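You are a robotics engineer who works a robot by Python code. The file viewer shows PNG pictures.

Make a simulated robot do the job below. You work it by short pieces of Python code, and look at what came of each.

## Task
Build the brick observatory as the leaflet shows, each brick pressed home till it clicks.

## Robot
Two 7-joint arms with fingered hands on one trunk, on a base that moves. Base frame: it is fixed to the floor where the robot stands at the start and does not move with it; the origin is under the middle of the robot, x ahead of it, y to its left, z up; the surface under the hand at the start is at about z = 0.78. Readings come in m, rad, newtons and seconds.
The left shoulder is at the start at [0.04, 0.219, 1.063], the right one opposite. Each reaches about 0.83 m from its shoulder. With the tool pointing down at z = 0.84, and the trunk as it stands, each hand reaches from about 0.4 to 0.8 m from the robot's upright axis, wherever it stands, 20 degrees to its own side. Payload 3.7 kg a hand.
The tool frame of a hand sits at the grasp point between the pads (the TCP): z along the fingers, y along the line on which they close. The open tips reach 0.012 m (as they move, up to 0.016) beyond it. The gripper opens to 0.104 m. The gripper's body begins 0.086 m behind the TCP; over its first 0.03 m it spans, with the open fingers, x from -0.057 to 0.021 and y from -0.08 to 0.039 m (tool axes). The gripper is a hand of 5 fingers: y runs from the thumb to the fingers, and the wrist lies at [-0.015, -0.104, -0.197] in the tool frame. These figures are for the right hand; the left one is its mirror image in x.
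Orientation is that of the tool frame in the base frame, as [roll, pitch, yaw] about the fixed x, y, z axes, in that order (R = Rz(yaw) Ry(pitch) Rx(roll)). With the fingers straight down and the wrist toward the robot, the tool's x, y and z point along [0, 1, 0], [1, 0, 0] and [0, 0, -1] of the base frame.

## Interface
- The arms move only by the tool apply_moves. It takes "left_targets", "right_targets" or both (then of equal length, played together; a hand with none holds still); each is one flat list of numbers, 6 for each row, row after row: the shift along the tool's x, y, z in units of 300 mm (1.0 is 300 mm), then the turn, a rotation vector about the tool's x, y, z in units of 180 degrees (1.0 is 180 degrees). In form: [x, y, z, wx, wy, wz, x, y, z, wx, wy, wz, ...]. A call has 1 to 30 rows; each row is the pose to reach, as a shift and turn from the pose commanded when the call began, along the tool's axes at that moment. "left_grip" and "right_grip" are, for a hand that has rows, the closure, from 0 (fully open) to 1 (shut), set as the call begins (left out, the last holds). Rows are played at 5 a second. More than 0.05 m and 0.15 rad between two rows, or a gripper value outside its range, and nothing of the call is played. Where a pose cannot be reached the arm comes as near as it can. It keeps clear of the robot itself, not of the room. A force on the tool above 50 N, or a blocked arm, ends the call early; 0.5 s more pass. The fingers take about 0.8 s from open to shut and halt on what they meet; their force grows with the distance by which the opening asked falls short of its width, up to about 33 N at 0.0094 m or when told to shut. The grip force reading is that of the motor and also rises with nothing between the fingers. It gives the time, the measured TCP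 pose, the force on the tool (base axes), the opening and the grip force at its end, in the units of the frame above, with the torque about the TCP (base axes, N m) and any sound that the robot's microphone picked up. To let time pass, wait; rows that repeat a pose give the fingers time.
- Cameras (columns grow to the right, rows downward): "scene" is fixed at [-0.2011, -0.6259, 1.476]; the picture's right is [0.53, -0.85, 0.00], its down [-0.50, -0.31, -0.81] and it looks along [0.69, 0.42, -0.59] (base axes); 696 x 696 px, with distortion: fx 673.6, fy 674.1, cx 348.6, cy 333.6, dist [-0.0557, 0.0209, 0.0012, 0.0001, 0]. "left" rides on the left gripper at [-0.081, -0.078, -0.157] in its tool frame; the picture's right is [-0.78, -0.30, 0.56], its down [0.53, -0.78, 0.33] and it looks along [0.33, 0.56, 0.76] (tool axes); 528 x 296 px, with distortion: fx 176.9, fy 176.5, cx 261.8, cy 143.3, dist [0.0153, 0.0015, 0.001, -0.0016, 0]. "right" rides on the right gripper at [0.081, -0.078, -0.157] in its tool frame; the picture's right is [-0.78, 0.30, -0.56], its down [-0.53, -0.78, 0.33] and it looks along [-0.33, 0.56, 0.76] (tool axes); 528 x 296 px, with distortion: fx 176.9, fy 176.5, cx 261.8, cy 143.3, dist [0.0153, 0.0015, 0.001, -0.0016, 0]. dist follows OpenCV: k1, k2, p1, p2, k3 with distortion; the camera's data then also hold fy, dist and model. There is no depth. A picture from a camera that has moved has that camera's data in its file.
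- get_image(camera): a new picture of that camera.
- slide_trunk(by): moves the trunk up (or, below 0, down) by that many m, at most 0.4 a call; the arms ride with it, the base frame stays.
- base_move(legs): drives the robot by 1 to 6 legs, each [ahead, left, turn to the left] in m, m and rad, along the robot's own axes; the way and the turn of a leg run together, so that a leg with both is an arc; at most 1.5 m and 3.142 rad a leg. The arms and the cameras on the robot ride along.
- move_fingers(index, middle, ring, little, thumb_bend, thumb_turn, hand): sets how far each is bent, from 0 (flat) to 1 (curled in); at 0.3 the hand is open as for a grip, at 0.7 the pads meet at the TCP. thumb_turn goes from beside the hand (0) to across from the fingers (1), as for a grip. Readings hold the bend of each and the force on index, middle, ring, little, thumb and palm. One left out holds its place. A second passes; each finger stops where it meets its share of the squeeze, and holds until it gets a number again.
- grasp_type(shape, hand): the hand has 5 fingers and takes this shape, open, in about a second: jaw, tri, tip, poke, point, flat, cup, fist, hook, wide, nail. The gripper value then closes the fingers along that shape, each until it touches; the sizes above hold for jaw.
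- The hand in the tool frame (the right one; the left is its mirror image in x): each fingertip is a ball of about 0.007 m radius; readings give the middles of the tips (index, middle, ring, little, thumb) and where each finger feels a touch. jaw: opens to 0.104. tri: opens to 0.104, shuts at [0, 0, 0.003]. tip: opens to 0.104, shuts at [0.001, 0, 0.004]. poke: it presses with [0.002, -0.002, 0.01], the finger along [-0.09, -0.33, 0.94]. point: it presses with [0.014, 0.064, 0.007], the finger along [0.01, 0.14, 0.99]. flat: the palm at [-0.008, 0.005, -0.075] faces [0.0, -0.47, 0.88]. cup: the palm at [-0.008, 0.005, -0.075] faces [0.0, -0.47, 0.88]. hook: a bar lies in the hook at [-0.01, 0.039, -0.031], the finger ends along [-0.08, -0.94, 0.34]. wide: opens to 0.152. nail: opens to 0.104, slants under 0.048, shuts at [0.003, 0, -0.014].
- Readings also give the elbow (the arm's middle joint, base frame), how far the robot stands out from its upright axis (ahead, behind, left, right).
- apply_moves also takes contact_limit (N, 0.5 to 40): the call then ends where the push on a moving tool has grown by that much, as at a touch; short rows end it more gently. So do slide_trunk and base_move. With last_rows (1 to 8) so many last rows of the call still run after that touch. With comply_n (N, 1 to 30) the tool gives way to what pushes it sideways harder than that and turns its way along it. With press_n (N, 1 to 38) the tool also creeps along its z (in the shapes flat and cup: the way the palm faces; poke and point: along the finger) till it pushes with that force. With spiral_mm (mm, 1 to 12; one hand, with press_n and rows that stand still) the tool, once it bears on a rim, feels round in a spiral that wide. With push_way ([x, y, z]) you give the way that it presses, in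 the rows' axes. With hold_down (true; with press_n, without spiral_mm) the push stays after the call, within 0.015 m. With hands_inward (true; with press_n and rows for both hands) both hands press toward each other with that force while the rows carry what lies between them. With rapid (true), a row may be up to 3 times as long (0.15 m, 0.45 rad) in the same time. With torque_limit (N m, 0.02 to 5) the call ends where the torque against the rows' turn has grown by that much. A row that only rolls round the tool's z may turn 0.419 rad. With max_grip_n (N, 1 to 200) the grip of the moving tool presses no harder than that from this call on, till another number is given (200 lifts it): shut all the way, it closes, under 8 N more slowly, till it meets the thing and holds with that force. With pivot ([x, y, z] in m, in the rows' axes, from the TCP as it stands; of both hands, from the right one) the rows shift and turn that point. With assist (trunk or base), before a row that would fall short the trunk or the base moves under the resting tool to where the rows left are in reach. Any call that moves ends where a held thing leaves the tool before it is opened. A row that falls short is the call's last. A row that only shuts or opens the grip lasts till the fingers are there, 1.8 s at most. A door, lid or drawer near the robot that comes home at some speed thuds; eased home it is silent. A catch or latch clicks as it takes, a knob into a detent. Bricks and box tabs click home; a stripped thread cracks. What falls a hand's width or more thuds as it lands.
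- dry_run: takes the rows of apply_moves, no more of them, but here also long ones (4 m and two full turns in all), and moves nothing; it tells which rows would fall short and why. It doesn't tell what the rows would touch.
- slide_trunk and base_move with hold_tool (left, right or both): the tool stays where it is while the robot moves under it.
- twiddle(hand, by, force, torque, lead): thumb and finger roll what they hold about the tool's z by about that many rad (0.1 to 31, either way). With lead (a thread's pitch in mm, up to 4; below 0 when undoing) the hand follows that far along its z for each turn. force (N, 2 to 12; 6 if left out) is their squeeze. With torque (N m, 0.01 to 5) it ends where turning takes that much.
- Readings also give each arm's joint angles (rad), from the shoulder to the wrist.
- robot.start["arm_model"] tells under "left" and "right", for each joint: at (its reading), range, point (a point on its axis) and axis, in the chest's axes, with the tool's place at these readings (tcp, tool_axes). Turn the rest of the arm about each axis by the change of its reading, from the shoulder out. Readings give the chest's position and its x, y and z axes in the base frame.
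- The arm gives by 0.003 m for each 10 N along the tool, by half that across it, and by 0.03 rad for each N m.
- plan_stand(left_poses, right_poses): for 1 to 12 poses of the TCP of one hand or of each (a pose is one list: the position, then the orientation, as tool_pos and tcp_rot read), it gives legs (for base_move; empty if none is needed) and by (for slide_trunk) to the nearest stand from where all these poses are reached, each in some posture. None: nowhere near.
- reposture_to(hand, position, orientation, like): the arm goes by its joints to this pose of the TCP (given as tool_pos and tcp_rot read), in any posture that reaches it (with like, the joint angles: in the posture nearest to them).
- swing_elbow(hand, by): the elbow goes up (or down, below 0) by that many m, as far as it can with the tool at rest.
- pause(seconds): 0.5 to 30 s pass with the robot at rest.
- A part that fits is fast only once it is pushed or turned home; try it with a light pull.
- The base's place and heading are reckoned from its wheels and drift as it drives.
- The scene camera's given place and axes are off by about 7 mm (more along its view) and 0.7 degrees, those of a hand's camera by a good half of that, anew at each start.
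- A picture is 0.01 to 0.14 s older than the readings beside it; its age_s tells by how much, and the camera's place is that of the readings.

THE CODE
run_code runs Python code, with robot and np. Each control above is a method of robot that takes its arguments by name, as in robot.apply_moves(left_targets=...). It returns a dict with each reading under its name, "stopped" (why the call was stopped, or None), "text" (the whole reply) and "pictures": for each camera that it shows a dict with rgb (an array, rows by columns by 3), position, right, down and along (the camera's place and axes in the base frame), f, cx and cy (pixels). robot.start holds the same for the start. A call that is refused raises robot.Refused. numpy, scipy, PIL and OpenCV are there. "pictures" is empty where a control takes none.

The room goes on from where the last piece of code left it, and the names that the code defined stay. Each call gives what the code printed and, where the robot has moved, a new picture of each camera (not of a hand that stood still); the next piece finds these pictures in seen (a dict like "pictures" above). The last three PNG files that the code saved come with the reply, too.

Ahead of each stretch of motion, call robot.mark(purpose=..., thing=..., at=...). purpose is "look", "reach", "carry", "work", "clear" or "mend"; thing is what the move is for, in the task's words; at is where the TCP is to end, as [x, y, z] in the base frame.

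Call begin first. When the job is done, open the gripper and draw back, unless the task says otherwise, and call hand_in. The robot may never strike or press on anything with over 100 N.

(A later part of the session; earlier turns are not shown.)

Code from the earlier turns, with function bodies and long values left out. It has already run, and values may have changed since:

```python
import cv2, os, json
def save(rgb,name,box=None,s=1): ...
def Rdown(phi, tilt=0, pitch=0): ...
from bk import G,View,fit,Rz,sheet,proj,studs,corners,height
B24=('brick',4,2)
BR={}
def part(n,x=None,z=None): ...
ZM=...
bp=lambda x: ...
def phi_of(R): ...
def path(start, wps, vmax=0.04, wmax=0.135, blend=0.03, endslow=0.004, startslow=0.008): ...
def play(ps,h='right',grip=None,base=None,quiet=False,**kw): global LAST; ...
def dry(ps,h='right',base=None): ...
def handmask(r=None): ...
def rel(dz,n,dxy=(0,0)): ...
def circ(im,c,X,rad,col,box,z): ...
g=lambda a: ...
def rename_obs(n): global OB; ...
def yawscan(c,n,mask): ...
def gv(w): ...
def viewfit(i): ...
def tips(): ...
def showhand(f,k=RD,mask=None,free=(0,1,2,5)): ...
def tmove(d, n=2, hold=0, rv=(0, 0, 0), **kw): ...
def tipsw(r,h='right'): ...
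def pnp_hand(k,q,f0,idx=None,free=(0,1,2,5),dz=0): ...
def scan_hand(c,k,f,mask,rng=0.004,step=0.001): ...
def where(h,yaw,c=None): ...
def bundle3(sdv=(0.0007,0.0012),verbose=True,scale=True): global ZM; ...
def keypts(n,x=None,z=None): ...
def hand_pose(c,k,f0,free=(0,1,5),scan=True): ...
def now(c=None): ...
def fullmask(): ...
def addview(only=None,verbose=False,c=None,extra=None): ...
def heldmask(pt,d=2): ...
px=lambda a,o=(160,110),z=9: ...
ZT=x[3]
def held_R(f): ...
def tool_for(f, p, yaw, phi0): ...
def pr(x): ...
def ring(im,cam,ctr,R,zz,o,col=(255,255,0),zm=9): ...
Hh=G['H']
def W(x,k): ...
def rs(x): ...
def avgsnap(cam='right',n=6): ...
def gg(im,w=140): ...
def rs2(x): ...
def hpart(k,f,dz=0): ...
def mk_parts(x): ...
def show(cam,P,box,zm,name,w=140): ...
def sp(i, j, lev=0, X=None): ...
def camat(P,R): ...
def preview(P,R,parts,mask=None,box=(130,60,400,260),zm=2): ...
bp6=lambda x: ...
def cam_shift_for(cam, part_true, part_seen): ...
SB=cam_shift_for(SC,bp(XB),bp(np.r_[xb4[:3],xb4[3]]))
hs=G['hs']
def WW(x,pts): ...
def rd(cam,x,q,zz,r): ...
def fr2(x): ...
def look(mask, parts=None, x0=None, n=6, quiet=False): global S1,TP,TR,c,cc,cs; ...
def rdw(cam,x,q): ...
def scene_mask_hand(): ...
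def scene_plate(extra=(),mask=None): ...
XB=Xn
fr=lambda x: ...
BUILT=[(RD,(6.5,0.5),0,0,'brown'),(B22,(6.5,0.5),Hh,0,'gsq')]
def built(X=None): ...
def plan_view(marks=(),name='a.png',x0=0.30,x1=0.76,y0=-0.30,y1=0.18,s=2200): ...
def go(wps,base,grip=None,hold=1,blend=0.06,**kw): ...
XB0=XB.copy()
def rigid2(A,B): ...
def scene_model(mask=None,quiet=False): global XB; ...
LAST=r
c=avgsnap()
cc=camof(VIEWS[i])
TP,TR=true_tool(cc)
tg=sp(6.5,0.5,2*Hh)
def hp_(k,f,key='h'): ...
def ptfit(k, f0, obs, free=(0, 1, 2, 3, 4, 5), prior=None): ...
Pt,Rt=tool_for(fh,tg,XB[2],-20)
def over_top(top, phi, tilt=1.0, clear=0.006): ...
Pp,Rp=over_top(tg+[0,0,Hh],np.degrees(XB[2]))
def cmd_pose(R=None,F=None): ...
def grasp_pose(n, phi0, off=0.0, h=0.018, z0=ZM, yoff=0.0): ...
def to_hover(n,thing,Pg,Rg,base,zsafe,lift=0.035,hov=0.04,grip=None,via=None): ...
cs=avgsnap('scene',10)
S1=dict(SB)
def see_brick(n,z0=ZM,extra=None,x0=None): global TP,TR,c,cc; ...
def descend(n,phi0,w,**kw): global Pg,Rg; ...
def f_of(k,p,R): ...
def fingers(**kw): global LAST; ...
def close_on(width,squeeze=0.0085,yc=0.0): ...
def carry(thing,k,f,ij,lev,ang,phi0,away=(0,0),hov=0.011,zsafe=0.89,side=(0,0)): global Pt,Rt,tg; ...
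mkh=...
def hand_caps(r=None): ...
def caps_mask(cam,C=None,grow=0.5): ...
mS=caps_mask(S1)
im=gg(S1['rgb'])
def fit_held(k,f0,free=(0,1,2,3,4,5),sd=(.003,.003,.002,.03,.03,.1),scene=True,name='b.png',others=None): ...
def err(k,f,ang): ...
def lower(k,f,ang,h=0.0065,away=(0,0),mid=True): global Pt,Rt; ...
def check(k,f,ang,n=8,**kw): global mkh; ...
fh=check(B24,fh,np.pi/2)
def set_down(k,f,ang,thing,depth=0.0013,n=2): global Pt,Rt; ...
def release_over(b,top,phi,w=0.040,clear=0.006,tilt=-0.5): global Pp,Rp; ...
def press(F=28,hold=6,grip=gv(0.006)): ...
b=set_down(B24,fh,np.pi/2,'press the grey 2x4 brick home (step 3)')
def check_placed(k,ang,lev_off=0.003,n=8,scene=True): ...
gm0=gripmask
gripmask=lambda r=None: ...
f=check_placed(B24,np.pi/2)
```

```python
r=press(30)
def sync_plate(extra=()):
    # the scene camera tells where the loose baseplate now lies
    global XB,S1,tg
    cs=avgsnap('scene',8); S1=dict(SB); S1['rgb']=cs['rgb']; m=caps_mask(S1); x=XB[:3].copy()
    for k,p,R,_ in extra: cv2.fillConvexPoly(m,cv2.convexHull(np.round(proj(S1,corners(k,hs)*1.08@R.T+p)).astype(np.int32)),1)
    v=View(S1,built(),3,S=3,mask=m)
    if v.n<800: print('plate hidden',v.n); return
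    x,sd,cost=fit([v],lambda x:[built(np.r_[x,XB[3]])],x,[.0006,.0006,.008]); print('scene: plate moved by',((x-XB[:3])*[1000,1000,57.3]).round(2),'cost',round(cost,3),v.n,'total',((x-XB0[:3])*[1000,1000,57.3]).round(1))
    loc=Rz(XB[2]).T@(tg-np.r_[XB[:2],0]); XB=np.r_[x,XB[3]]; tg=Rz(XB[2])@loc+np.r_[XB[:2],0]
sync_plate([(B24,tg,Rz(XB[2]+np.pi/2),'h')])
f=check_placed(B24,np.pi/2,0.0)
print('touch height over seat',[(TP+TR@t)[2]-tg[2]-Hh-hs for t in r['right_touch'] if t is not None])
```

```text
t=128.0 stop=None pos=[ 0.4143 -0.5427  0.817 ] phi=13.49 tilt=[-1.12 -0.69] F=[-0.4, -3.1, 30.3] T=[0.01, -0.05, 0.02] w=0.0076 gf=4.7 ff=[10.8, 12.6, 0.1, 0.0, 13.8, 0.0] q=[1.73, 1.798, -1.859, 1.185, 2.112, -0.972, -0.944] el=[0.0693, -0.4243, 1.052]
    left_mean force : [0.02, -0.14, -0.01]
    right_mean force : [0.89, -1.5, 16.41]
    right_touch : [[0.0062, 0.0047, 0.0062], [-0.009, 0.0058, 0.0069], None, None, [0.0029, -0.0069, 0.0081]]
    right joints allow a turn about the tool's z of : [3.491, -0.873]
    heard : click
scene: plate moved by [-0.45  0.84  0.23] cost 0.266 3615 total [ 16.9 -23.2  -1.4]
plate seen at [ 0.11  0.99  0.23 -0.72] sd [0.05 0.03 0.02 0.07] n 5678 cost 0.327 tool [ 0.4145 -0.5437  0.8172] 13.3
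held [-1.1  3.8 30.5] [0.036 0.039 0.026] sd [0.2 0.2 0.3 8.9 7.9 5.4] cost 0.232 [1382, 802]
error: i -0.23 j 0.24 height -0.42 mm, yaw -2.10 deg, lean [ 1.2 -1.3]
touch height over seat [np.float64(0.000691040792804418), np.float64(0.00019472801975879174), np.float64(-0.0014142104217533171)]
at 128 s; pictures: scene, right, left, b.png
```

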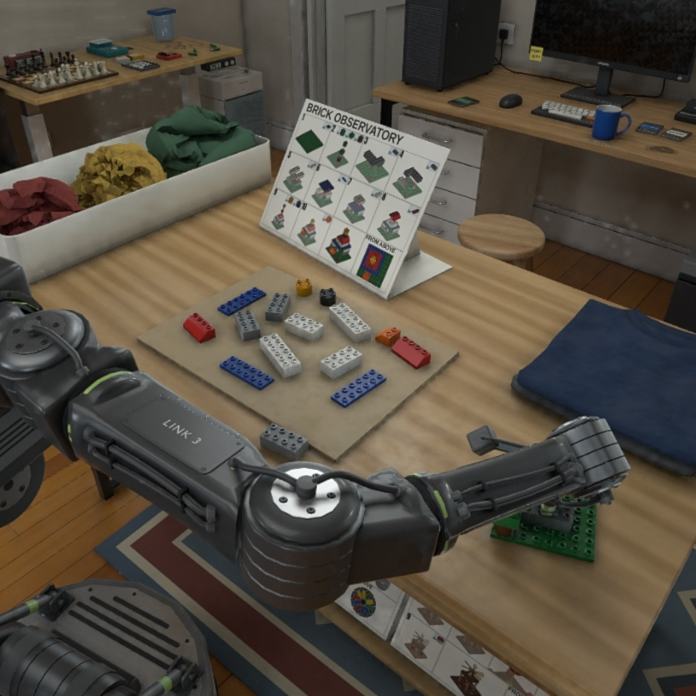

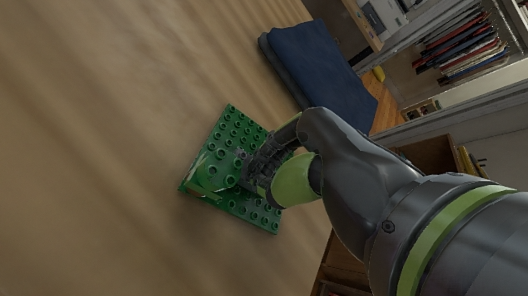

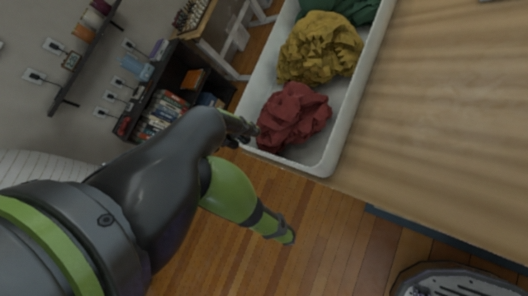

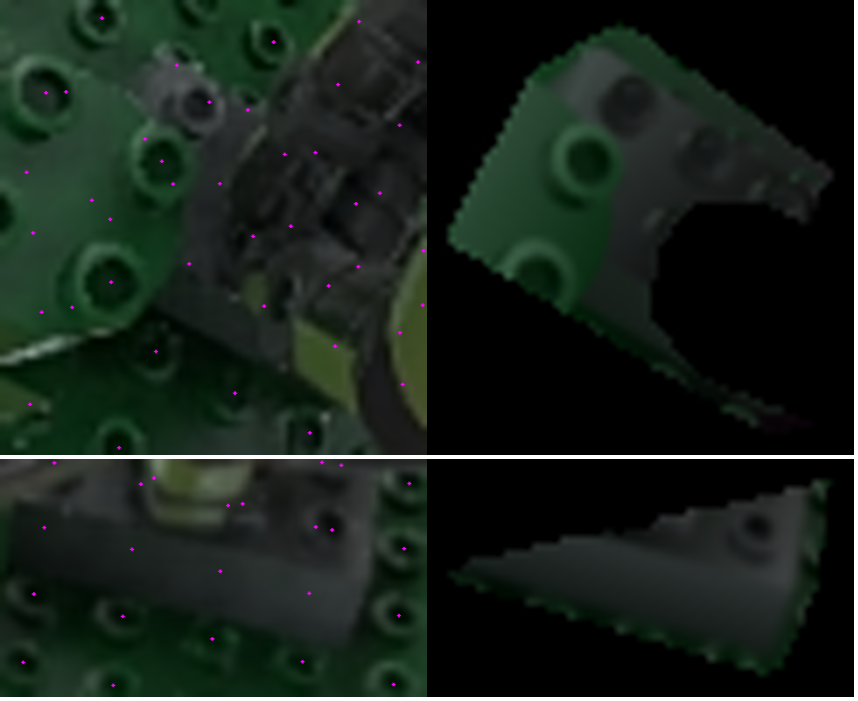

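```python
BUILT.append((B24,(4.5,3.5),0,np.pi/2,'gB'))
def to_hover(n,thing,Pg,Rg,base,zsafe,hov=0.04,ease=True,via=None):
    robot.mark(purpose='reach',thing=thing,at=Pg.tolist())
    p0=base[0]; d=Pg[:2]-p0[:2]; u=d/np.linalg.norm(d); pre=[]
    if ease: pre=[(p0+[0,0,z_],base[1]) for z_ in(0.006,0.013,0.022)]
    st=pre[-1] if pre else base
    w=[(np.r_[p0[:2],max(st[0][2]+0.03,zsafe)],base[1])]+([] if via is None else via)+[(np.r_[Pg[:2]-0.03*u,max(0.885,Pg[2]+hov+0.03)],Rg),(Pg+[0,0,hov],Rg)]
    ps=pre+path(st,w,blend=0.05,startslow=0.012); t=dry(ps,base=base)
    if 'every row is in reach' not in t: print('NOT MOVED:',t); return None
    print(len(ps),'rows'); return play(ps+[ps[-1]],base=base)
def scene_now():
    global cs,S1
    cs=avgsnap('scene',10); S1=dict(SB); S1['rgb']=cs['rgb']; v=scene_model(); v.keys=None; save(gg(v.show(built(),5),170),'c.png')
Pg,Rg=grasp_pose('g3',-68,off=-0.003,h=0.018)
plan_view([(Pg,Rg,0.042)],'b.png',x0=0.5,x1=0.72,y0=-0.09,y1=0.15,s=2500)
r=to_hover('g3','grey 2x4 brick',Pg,Rg,cmd_pose(Rp),0.885)
scene_now(); x=see_brick('g3')
```

```text
24 rows
t=129.3 stop=stopped in row 5 (right hand): the held thing left the tool; the commanded pose is now the measured one pos=[ 0.4115 -0.5471  0.8225] phi=13.70 tilt=[ 0.21 -0.23] F=[-0.1, 0.4, -0.4] T=[-0.03, 0.02, 0.04] w=0.0071 gf=0.0 ff=[0.1, 0.1, 0.0, 0.0, 0.0, 0.1] q=[1.709, 1.803, -1.801, 1.192, 2.07, -1.023, -0.911] el=[0.0658, -0.4227, 1.0502]
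    right joints allow a turn about the tool's z of : [3.491, -0.873]
    stopped in row 5 (right hand) : the held thing left the tool; the commanded pose is now the measured one
scene: plate moved by [-0.92 -0.04  0.08] cost 0.534 9395 -> total from start [ 16.  -23.3  -1.3]
Traceback (most recent call last):
  File "code121", line 17, in <module>
    scene_now(); x=see_brick('g3')
                   ~~~~~~~~~^^^^^^
  File "code112", line 8, in see_brick
    v=View(cc,[part(n,x[:3],x[3])],4,mask=m,occ=occ); x,sd,cost=fit([v],lambda x:[[part(n,x[:3],x[3])]],x,[.0007,.0007,.02,.0007],prior=(np.r_[x0,z0],[.01,.01,.1,.0002]))
                                                                ~~~^^^^^^^^^^^^^^^^^^^^^^^^^^^^^^^^^^^^^^^^^^^^^^^^^^^^^^^^^^^^^^^^^^^^^^^^^^^^^^^^^^^^^^^^^^^^^^^^^^^^^^^
AttributeError: 'View' object has no attribute 'pix'
at 129 s; pictures: scene, right, left, b.png, c.png
```

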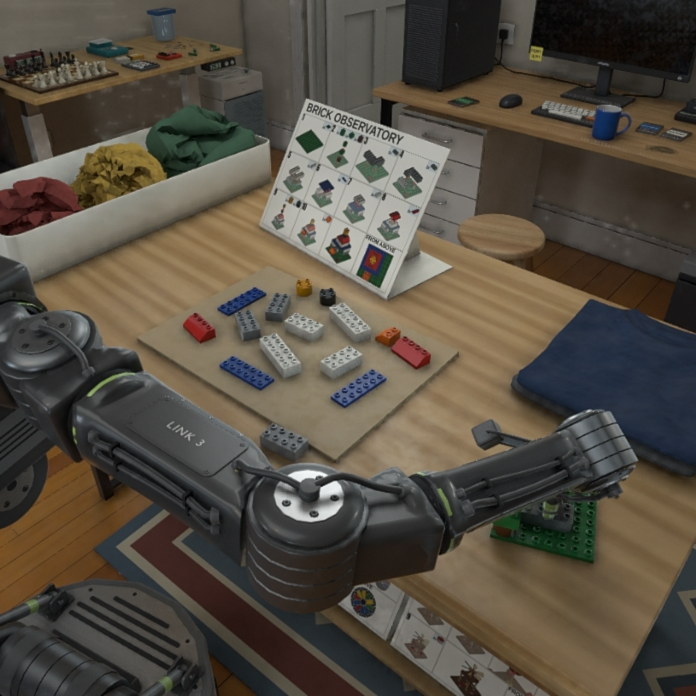

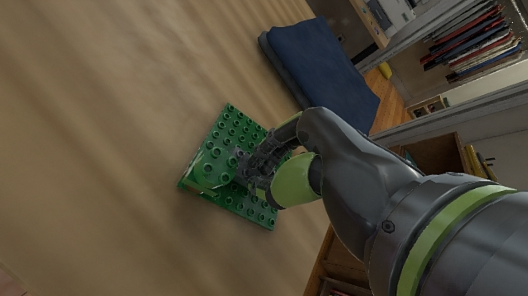

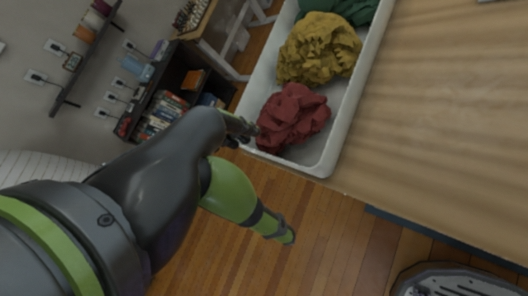

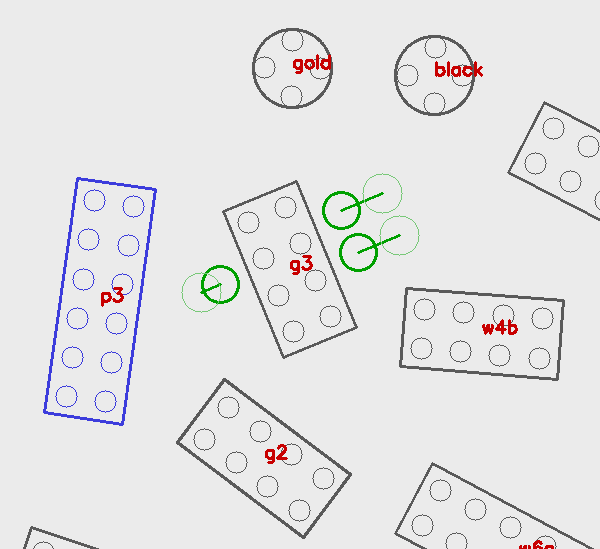

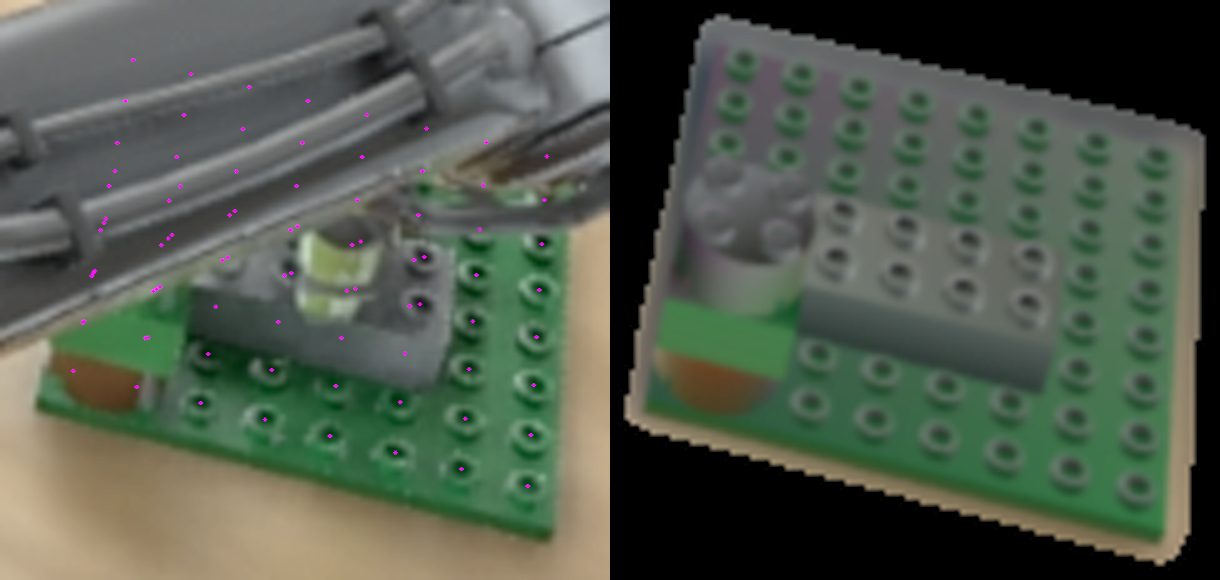

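```python
_=look(fullmask(),built,n=2)
r=to_hover('g3','grey 2x4 brick',Pg,Rg,(TP,TR),0.885,ease=False)
scene_now(); x=see_brick('g3')
```

```text
plate seen at [ 0.27 -0.43  0.04 -0.63] sd [0.05 0.03 0.02 0.07] n 6568 cost 0.355 tool [ 0.4112 -0.5463  0.8232] 13.62
21 rows
t=134.8 stop=None pos=[0.6151 0.0372 0.8413] phi=-67.65 tilt=[-0.26 -0.34] F=[-0.1, -0.8, 0.0] T=[0.0, -0.01, 0.01] w=0.0073 gf=0.1 ff=[0.1, 0.0, 0.0, 0.0, 0.0, 0.1] q=[1.709, 0.178, -1.895, 1.194, 1.312, -1.766, 2.253] el=[0.4057, -0.1129, 1.0997]
    right joints allow a turn about the tool's z of : [0.698, -3.491]
scene: plate moved by [ 0.19 -0.    0.05] cost 0.284 9392 -> total from start [ 16.2 -23.3  -1.3]
g3 moved [-0.94  0.51 -0.55  0.15] cost 0.107 n 1194 tool [0.615  0.0363 0.8417] -67.69
at 135 s; pictures: scene, right, c.png, a.png
```

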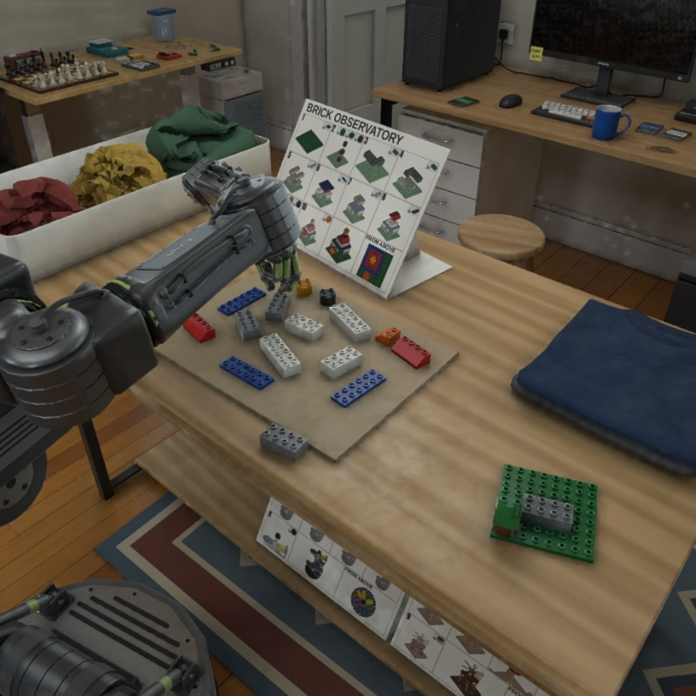

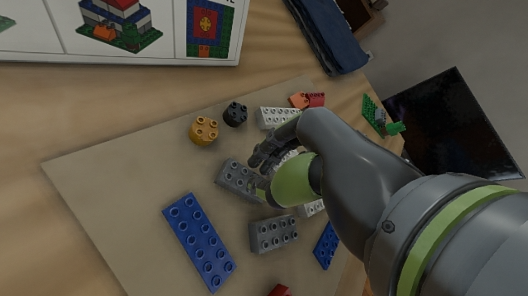

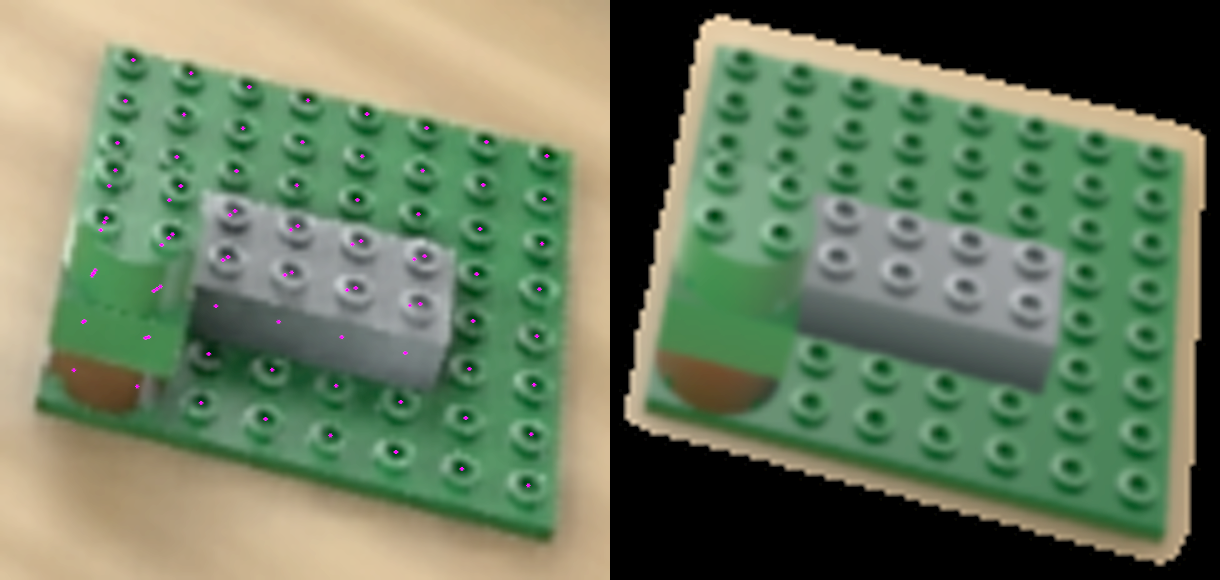

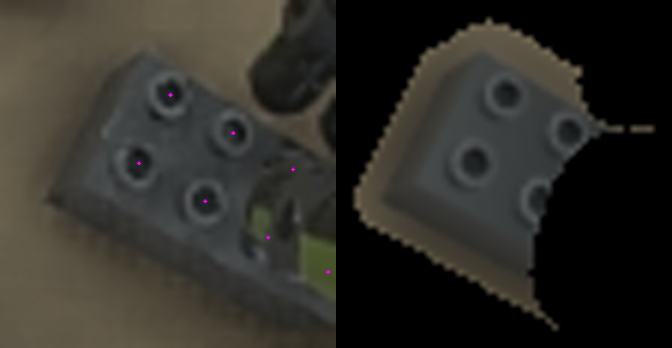

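```python
def pick(n,phi0,width,w=None,squeeze=0.0085,z0=ZM,**kw):
    global fh
    r=descend(n,phi0,width+0.0105 if w is None else w,z0=z0,**kw)
    if r is None or r['stopped'] or abs(r['right_wrist_force'][2])>2.5: print('CHECK: contact on the way down'); return False
    x=see_brick(n,z0=z0); fh=f_of(*part(n,x,z0)[:3]); print('in tool',fh.round(4)); fh[3:5]=0
    if abs(fh[1]-kw.get('yoff',0))>0.003 or abs(fh[2]-kw.get('h',0.018))>0.003: print('CHECK: off place'); return False
    r=close_on(width,squeeze,yc=float(np.clip(fh[1],-0.002,0.002))); BR[n]['gone']=True; fh[2]-=0.001
    return r['right_finger forces'][4]>2
BR['g3']['x']=x
if pick('g3',-68,0.0315,off=-0.003,h=0.0175):
    r=carry('grey 2x4 brick, to the front of the wall (step 3)',B24,fh,(1.5,2.5),0,0,-76,away=(-0.004,0),side=(-0.003,0))
    fh=check(B24,fh,0)
```

```text
4 rows
t=135.9 stop=None pos=[0.6159 0.0356 0.8047] phi=-68.17 tilt=[0.21 0.  ] F=[1.0, 0.2, 1.1] T=[-0.02, -0.01, 0.0] w=0.0424 gf=0.0 ff=[0.1, 0.0, 0.1, 0.0, 0.1, 0.1] q=[1.637, 0.175, -1.908, 1.173, 1.272, -1.717, 2.286] el=[0.4106, -0.1108, 1.0795]
    right joints allow a turn about the tool's z of : [0.698, -1.92]
g3 moved [ 0.18 -0.93  0.14  0.53] cost 0.147 n 1654 tool [0.6159 0.0351 0.8044] -68.26
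in tool [-0.0046 -0.0003  0.0184 -0.0028 -0.0005  3.1391]
t=137.2 stop=None pos=[0.6159 0.0356 0.8051] phi=-68.17 tilt=[0.21 0.  ] F=[-0.2, 0.4, 0.2] T=[-0.01, -0.02, 0.0] w=0.0285 gf=6.0 ff=[2.1, 3.4, 0.1, 0.0, 5.6, 0.0] q=[1.637, 0.175, -1.906, 1.173, 1.272, -1.719, 2.285] el=[0.4106, -0.1108, 1.0795]
    left_mean force : [-0.17, -0.17, -0.26]
    right_mean force : [0.14, -0.04, -0.04]
    right_touch : [[0.0071, 0.0183, 0.0047], [-0.011, 0.0152, 0.0055], None, None, [0.0014, -0.0136, 0.0037]]
     [0.57, 0.58, 0.95, 0.96, 0.62, 1.0] [[0.0058, 0.0226, 0.0051], [-0.011, 0.0219, 0.0053], [0.002, -0.0198, 0.0037]]
21 rows
t=142.6 stop=None pos=[ 0.4705 -0.5134  0.8119] phi=-76.08 tilt=[0.26 0.29] F=[-0.3, 0.3, 1.0] T=[-0.03, 0.02, 0.02] w=0.0285 gf=5.9 ff=[2.0, 3.4, 0.1, 0.0, 5.3, 0.0] q=[1.918, 1.574, -2.079, 1.564, 0.92, -1.347, 1.548] el=[0.1409, -0.422, 1.0571]
    right_touch : [[0.0075, 0.0185, 0.0059], [-0.0109, 0.016, 0.0052], None, None, [0.0007, -0.0142, 0.0037]]
    right joints allow a turn about the tool's z of : [1.571, -2.269]
plate seen at [ 1.38  0.64 -0.08 -1.14] sd [0.06 0.05 0.03 0.08] n 4334 cost 0.188 tool [ 0.4689 -0.5147  0.8132] -76.02
held [-3.4 -0.3 15.8] [-0.002 -0.001  3.217] sd [0.1 0.1 0.1 3.8 2.9 1.7] cost 0.183 [1445, 767]
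error: i -5.57 j -0.69 height 10.11 mm, yaw -4.41 deg, lean [-0.2 -0.2]
at 143 s; pictures: scene, right, a.png, b.png
```

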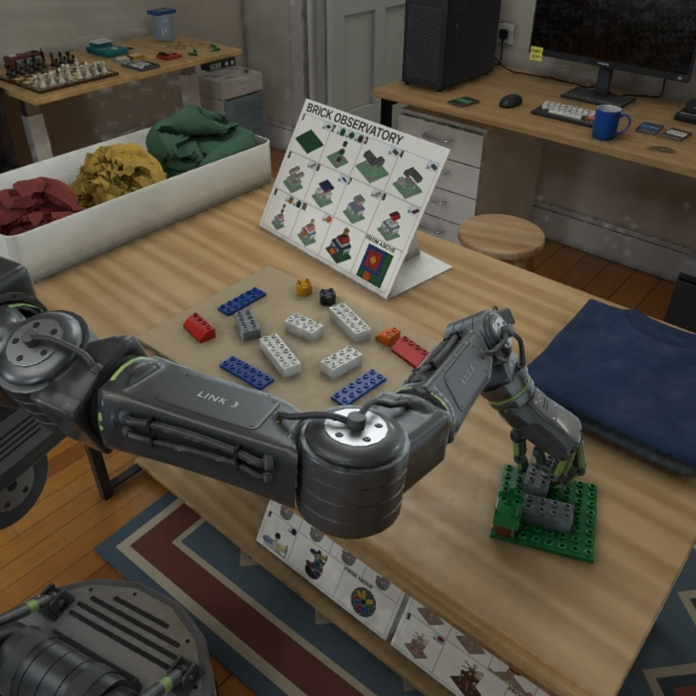

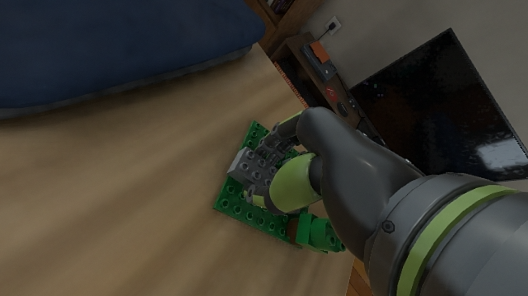

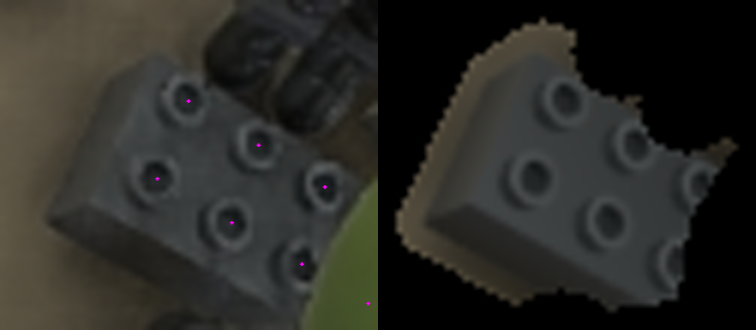

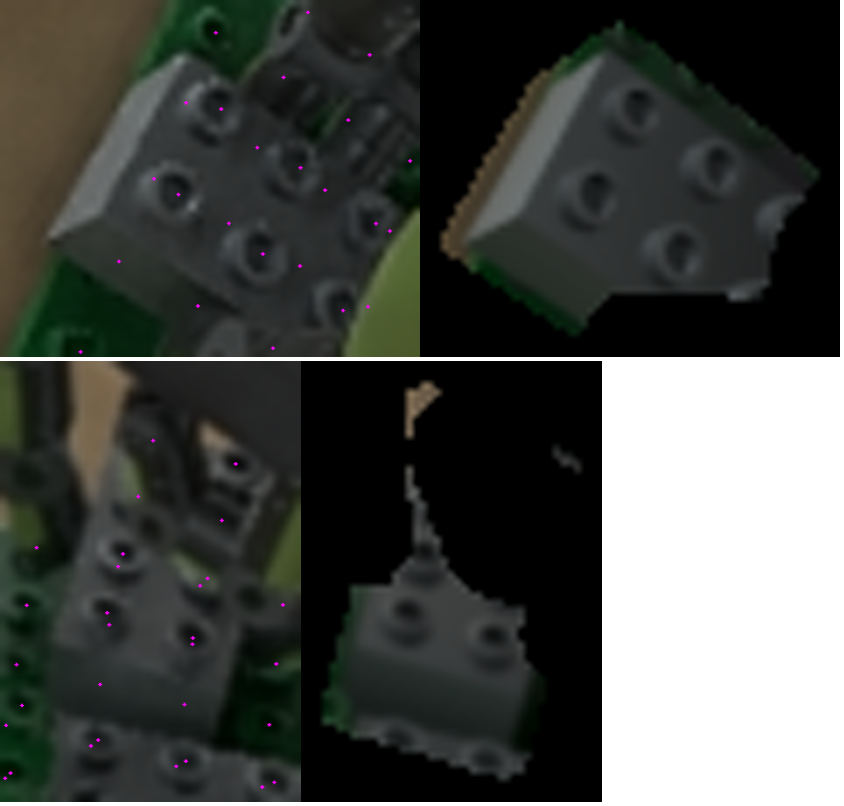

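```python
tg=sp(1.5,2.5)+Rz(XB[2])@[0.0003,0,0]
r=lower(B24,fh,0,h=0.0068,away=(-0.001,0))
tg=sp(1.5,2.5)
fh=check(B24,fh,0)
```

```text
3 rows
t=143.5 stop=None pos=[ 0.4661 -0.5145  0.8093] phi=-71.78 tilt=[ 0.21 -0.29] F=[0.3, 0.5, 0.5] T=[-0.02, -0.01, -0.01] w=0.0285 gf=5.5 ff=[2.0, 3.4, 0.0, 0.0, 5.4, 0.0] q=[1.915, 1.613, -2.068, 1.587, 0.906, -1.309, 1.471] el=[0.1287, -0.4217, 1.0562]
    right_touch : [[0.0069, 0.0187, 0.0055], [-0.0109, 0.0151, 0.0052], None, None, [0.0011, -0.0147, 0.0044]]
    right joints allow a turn about the tool's z of : [1.745, -2.269]
plate seen at [ 1.62  1.08 -0.2  -0.62] sd [0.05 0.04 0.03 0.07] n 5072 cost 0.189 tool [ 0.4634 -0.5165  0.8102] -71.66
held [-3.5 -0.1 16. ] [-0.    -0.002  3.215] sd [0.1 0.1 0.1 3.4 2.4 1.7] cost 0.205 [1445, 872]
error: i 0.38 j 0.21 height 7.00 mm, yaw 0.07 deg, lean [ 0.4 -0. ]
at 144 s; pictures: scene, right, b.png
```

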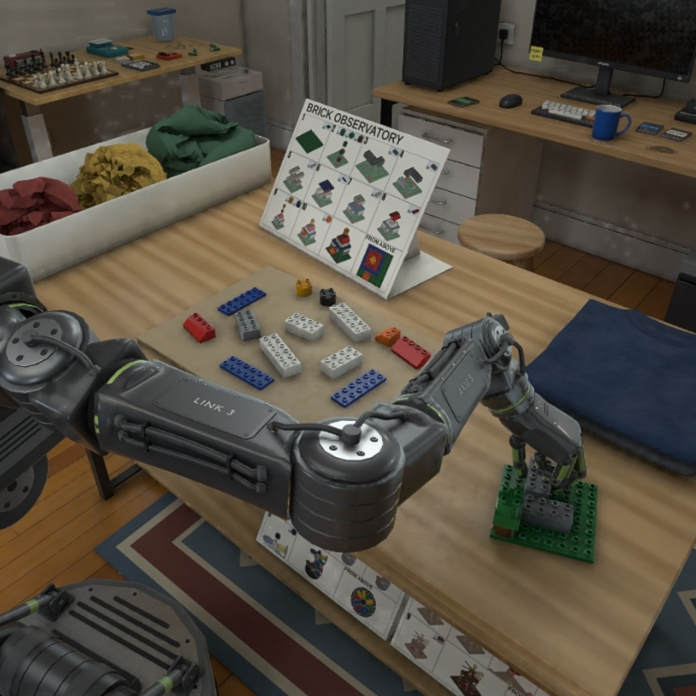

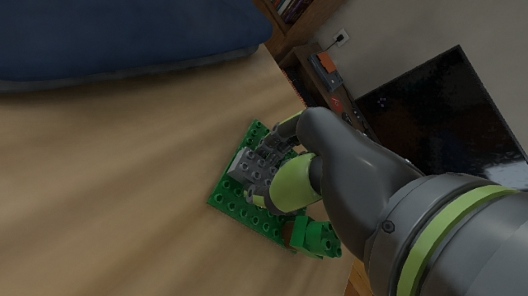

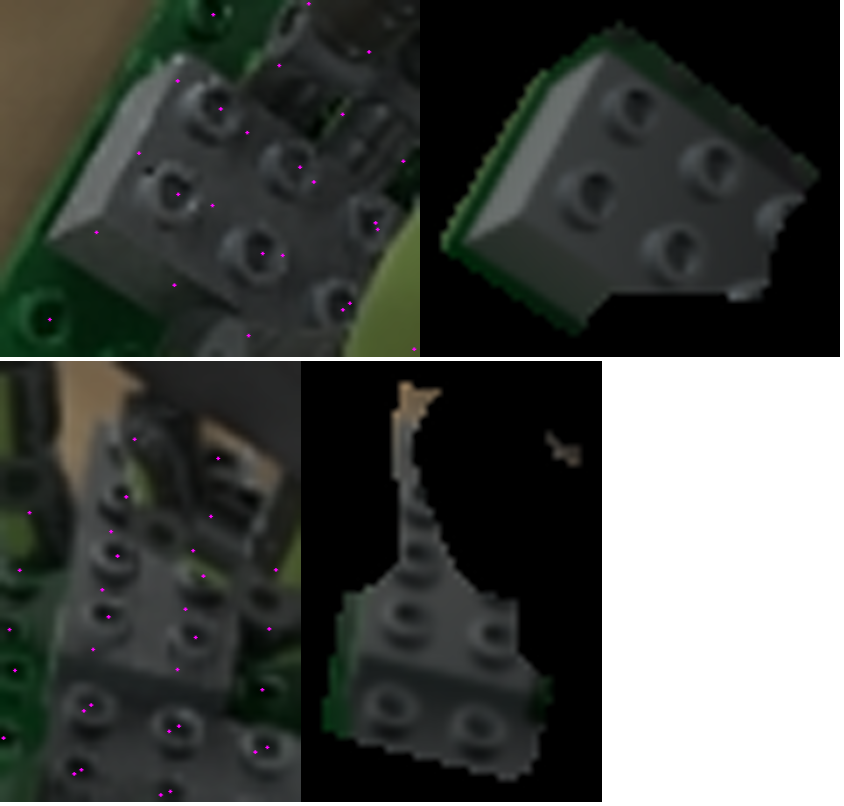

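```python
def over_top(top,phi,tilt=-0.5,clear=0.006,back=0.0115):
    R=Rdown(phi,tilt=tilt); return np.array(top)+[0,0,hs+0.012+clear]-back*Rdown(phi)[:,1],R
def press(F=30,hold=6,grip=gv(0.012)):
    r=tmove([0,0,0],n=1,hold=hold,press_n=F,grip=grip); return r
b=set_down(B24,fh,0,'press the second grey 2x4 brick home (step 3)')
r=release_over(b,tg+[0,0,Hh],np.degrees(XB[2])-90)
sync_plate([(B24,tg,Rz(XB[2]),'h')]); f=check_placed(B24,0); print((Pp-TP)*1000)
```

```text
t=144.4 stop=None pos=[ 0.464  -0.515   0.8051] phi=-71.84 tilt=[-0.15  0.46] F=[-0.9, -0.1, 3.7] T=[0.05, -0.01, -0.01] w=0.0284 gf=5.4 ff=[2.1, 3.7, 0.1, 0.0, 6.1, 0.0] q=[1.902, 1.618, -2.075, 1.593, 0.894, -1.285, 1.492] el=[0.1283, -0.4232, 1.0506]
    right_touch : [[0.0072, 0.0166, 0.0052], [-0.0112, 0.0159, 0.0056], None, None, [0.0007, -0.0153, 0.0037]]
    right joints allow a turn about the tool's z of : [1.745, -2.269]
t=145.9 stop=None pos=[ 0.4584 -0.5039  0.8284] phi=-75.90 tilt=[-0.32 -0.06] F=[-0.5, 0.7, -0.5] T=[-0.06, 0.03, -0.03] w=0.0419 gf=0.1 ff=[0.0, 0.1, 0.0, 0.0, 0.0, 0.0] q=[1.923, 1.62, -2.018, 1.641, 0.894, -1.426, 1.532] el=[0.1276, -0.423, 1.0529]
    right joints allow a turn about the tool's z of : [1.745, -2.443]
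scene: plate moved by [-0.48 -0.24 -0.18] cost 0.283 7279 total [ 15.7 -23.5  -1.4]
plate seen at [ 0.79  2.41  0.   -1.04] sd [0.05 0.06 0.03 0.08] n 3720 cost 0.24 tool [ 0.4576 -0.5073  0.8291] -75.94
held [-0.2 10.2 38.4] [-0.002  0.     0.005] sd [0.1 0.1 0.1 3.  2.4 1.5] cost 0.189 [1690, 1065]
error: i -0.05 j -0.03 height 3.51 mm, yaw -0.12 deg, lean [-0.1  0.4]
[-0.1256  1.3065 -0.7719]
at 146 s; pictures: scene, right, b.png
```

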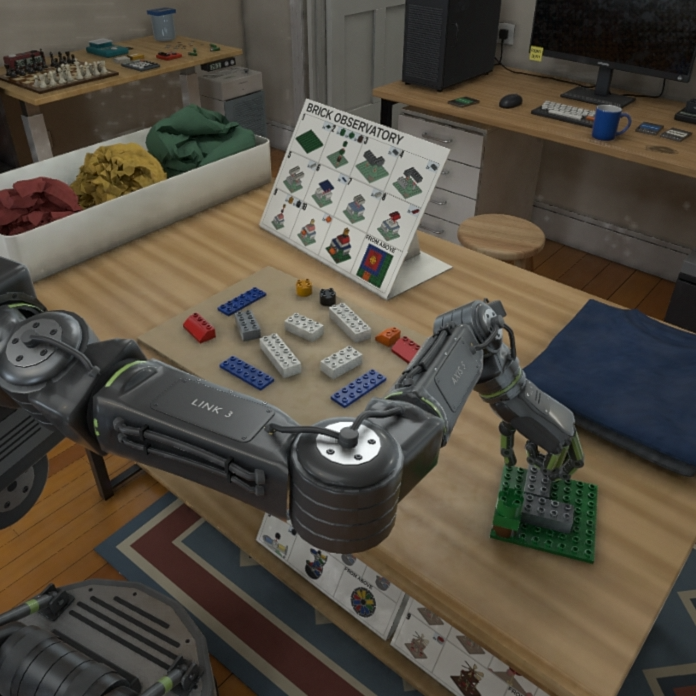

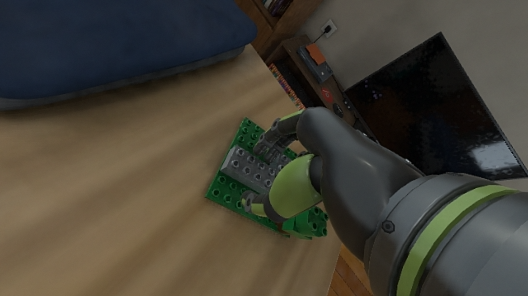

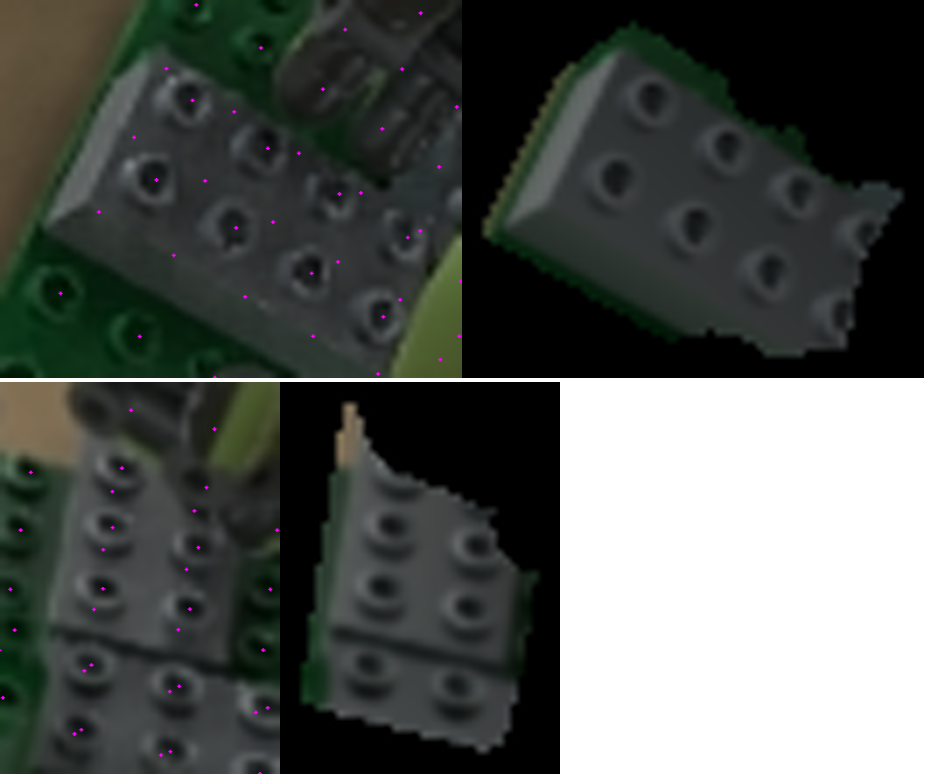

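```python
def clicked(r): return 'click' in str(r.get('heard','')) and 'pop' not in str(r.get('heard',''))
def seat_h(r,H=Hh): return [round(((TP+TR@t)[2]-tg[2]-H-hs)*1000,1) for t in r['right_touch'] if t is not None]
r=press(30)
look(fullmask()|heldmask((B24,TR.T@(tg-TP),TR.T@Rz(XB[2])),2),built,n=3); print(seat_h(r))
if clicked(r):
    BUILT.append((B24,(1.5,2.5),0,0,'gA'))
    BR['g1']['gone']=False
    Pg,Rg=grasp_pose('g1',89,off=0.0,h=0.0185,z0=ZT)
    r=to_hover('g1','grey 2x4 brick',Pg,Rg,cmd_pose(Rp),0.885,hov=0.045)
    if r and not r['stopped']: scene_now(); x=see_brick('g1',z0=ZT)
```

```text
t=148.6 stop=None pos=[ 0.4588 -0.5049  0.8185] phi=-75.86 tilt=[-1.64  0.29] F=[-4.3, -0.1, 32.2] T=[-0.4, 0.11, -0.01] w=0.0118 gf=0.0 ff=[10.2, 25.2, 0.0, 0.1, 0.0, 0.0] q=[1.878, 1.606, -2.037, 1.628, 0.871, -1.372, 1.58] el=[0.1316, -0.4212, 1.0532]
    left_mean force : [-0.12, -0.24, 0.06]
    right_mean force : [-1.57, -1.76, 17.18]
    right_touch : [[0.0071, 0.0118, 0.0077], [-0.0095, 0.0118, 0.0079], None, None, None]
    right joints allow a turn about the tool's z of : [1.745, -2.443]
    heard : click
plate seen at [ 0.42  1.22  0.17 -0.01] sd [0.05 0.06 0.03 0.08] n 3682 cost 0.155 tool [ 0.4581 -0.5073  0.8178] -76.07
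[np.float64(0.2), np.float64(-0.1)]
30 rows
t=156.3 stop=None pos=[ 0.3396 -0.1802  0.8385] phi=88.99 tilt=[ 0.21 -0.29] F=[0.4, -0.5, 0.5] T=[-0.01, 0.0, 0.01] w=0.0124 gf=0.1 ff=[0.0, 0.0, 0.1, 0.1, 0.1, 0.0] q=[1.941, 1.728, -1.991, 2.187, 2.049, -1.216, -1.089] el=[0.093, -0.4265, 1.0433]
    right joints allow a turn about the tool's z of : [0.873, -2.793]
scene: plate moved by [ 2.34 -6.17 -1.09] cost 0.281 9781 -> total from start [ 18.  -29.7  -2.5]
g1 moved [-1.28 -0.09  1.14 -0.14] cost 0.209 n 1483 tool [ 0.3392 -0.18    0.8389] 88.95
at 156 s; pictures: scene, right, c.png, a.png
```

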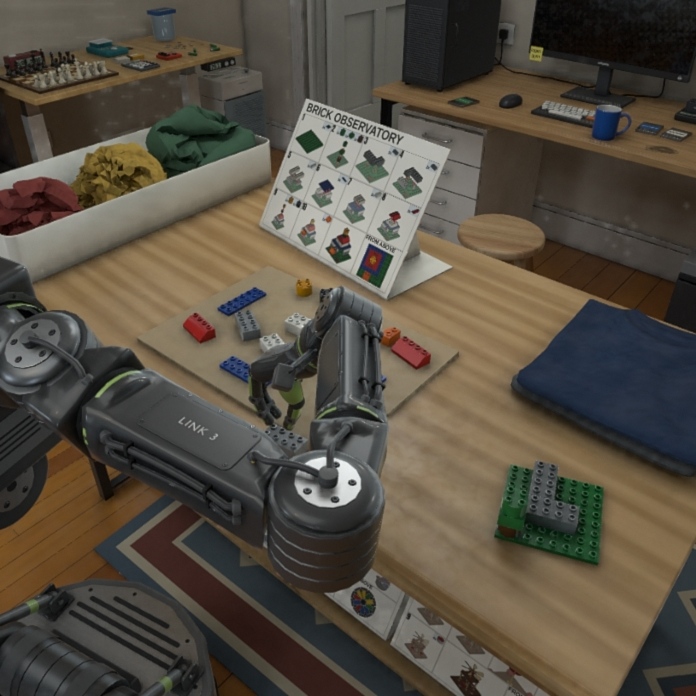

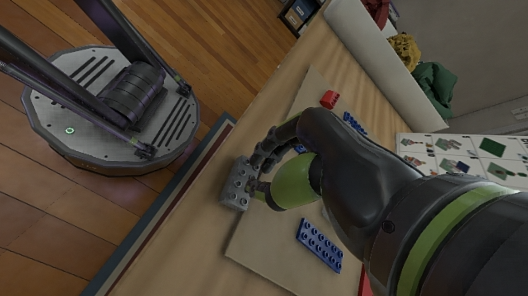

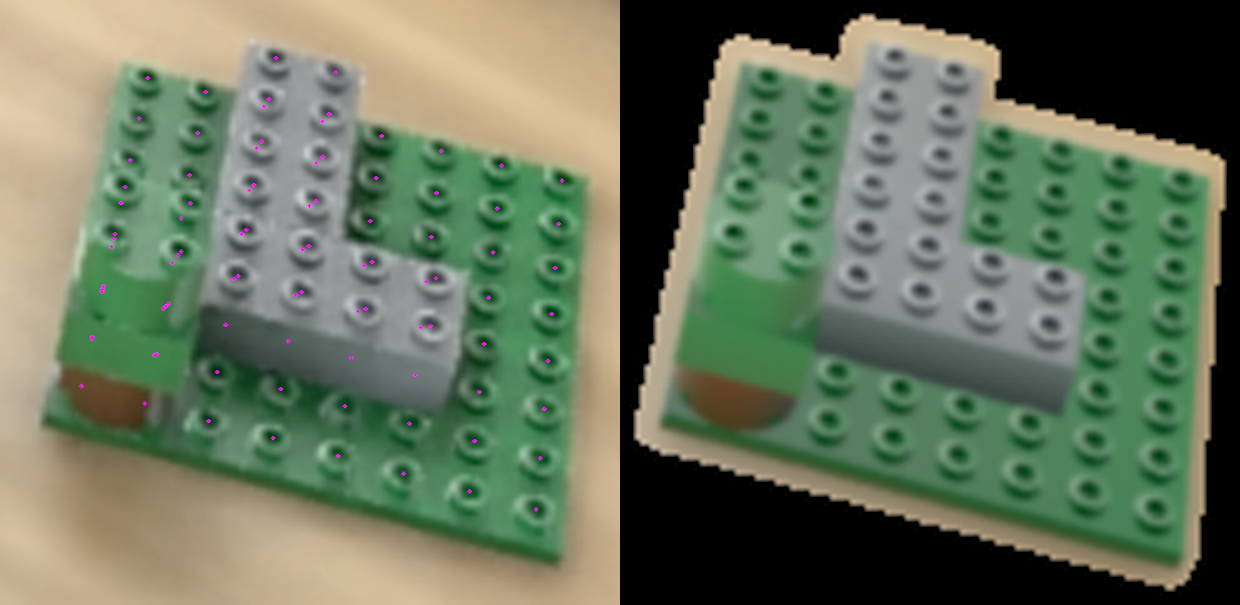

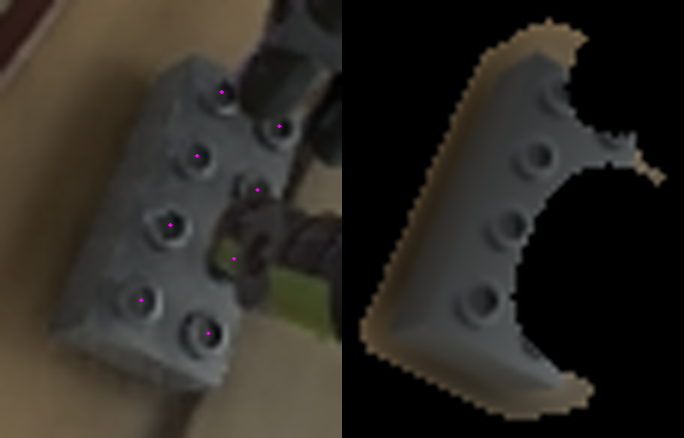

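```python
BR['g1']['x']=x
def to_hover(n,thing,Pg,Rg,base,zsafe,hov=0.04,ease=True,via=None,grip=gv(0.005)):
    robot.mark(purpose='reach',thing=thing,at=Pg.tolist())
    p0=base[0]; d=Pg[:2]-p0[:2]; u=d/np.linalg.norm(d); pre=[]
    if ease: pre=[(p0+[0,0,z_]-y_*base[1][:,1],base[1]) for z_,y_ in((0.006,0),(0.012,0.0005),(0.021,0.002))]
    st=pre[-1] if pre else base
    w=[(np.r_[st[0][:2],max(st[0][2]+0.03,zsafe)],base[1])]+([] if via is None else via)+[(np.r_[Pg[:2]-0.03*u,max(0.885,Pg[2]+hov+0.03)],Rg),(Pg+[0,0,hov],Rg)]
    ps=pre+path(st,w,blend=0.05,startslow=0.012); t=dry(ps,base=base)
    if 'every row is in reach' not in t: print('NOT MOVED:',t); return None
    print(len(ps),'rows'); return play(ps+[ps[-1]],base=base,grip=grip if ease else None)
ok=pick('g1',89,2*0.0315,z0=ZT,off=0.0,h=0.0185)
save(gg(c['rgb']),'b.png',(200,110,320,240),7)
if ok:
    fh[5]+=0.06
    r=carry('grey 2x4 brick, to the back of the wall (step 4)',B24,fh,(3.5,6.5),0,0,16,away=(0,0.006),side=(0,0.003),zsafe=0.895)
    fh=check(B24,fh,0)
```

```text
4 rows
t=157.5 stop=None pos=[ 0.3407 -0.1803  0.7991] phi=90.09 tilt=[-0.02 -0.  ] F=[0.2, -0.7, 0.6] T=[0.0, -0.02, 0.0] w=0.0755 gf=0.1 ff=[0.0, 0.0, 0.0, 0.1, 0.0, 0.0] q=[1.861, 1.696, -2.07, 2.149, 2.025, -1.11, -1.19] el=[0.1028, -0.4232, 1.0447]
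    right joints allow a turn about the tool's z of : [1.047, -2.793]
g1 moved [ 1.16  0.74 -0.05  0.22] cost 0.23 n 2032 tool [ 0.3409 -0.1803  0.7993] 90.09
in tool [-0.0028  0.      0.0187  0.0012 -0.0012  1.5712]
t=158.7 stop=None pos=[ 0.3407 -0.1803  0.7993] phi=90.09 tilt=[-0.02 -0.06] F=[-0.1, 0.0, 0.4] T=[-0.01, 0.01, 0.0] w=0.0597 gf=5.6 ff=[3.0, 3.0, 0.0, 0.0, 5.6, 0.0] q=[1.861, 1.696, -2.068, 2.149, 2.025, -1.11, -1.19] el=[0.1022, -0.4215, 1.0436]
    left_mean force : [-0.22, -0.36, 0.17]
    right_mean force : [0.07, 0.03, -0.15]
    right_touch : [[0.0055, 0.0304, 0.0037], [-0.011, 0.0285, 0.004], None, None, [0.0022, -0.0341, 0.0034]]
     [0.48, 0.49, 0.95, 0.96, 0.45, 0.99] [[0.0045, 0.0356, 0.0038], [-0.0104, 0.0338, 0.0037], [0.0019, -0.0397, 0.0038]]
18 rows
t=163.6 stop=None pos=[ 0.4475 -0.597   0.8141] phi=16.51 tilt=[-0.03  0.11] F=[-0.3, -0.4, 0.0] T=[0.0, -0.03, 0.01] w=0.0597 gf=5.5 ff=[2.9, 2.9, 0.1, 0.1, 5.6, 0.0] q=[1.641, 1.491, -1.95, 0.604, 2.461, -1.152, -1.286] el=[0.165, -0.4192, 1.0585]
    right_touch : [[0.0052, 0.0282, 0.0036], [-0.0106, 0.0282, 0.0043], None, None, [0.002, -0.0352, 0.0035]]
    right joints allow a turn about the tool's z of : [2.793, 0.0]
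plate seen at [-0.37 -1.49 -0.06 -1.14] sd [0.02 0.02 0.01 0.04] n 15148 cost 0.439 tool [ 0.4482 -0.5953  0.8161] 16.61
held [-3.6  0.1 19.3] [-0.007  0.009  1.59 ] sd [0.1 0.2 0.2 5.  5.6 2.8] cost 0.254 [1958, 470]
error: i -2.15 j 6.55 height 9.53 mm, yaw 2.74 deg, lean [-0.3 -0.7]
at 164 s; pictures: scene, right, a.png, b.png
```

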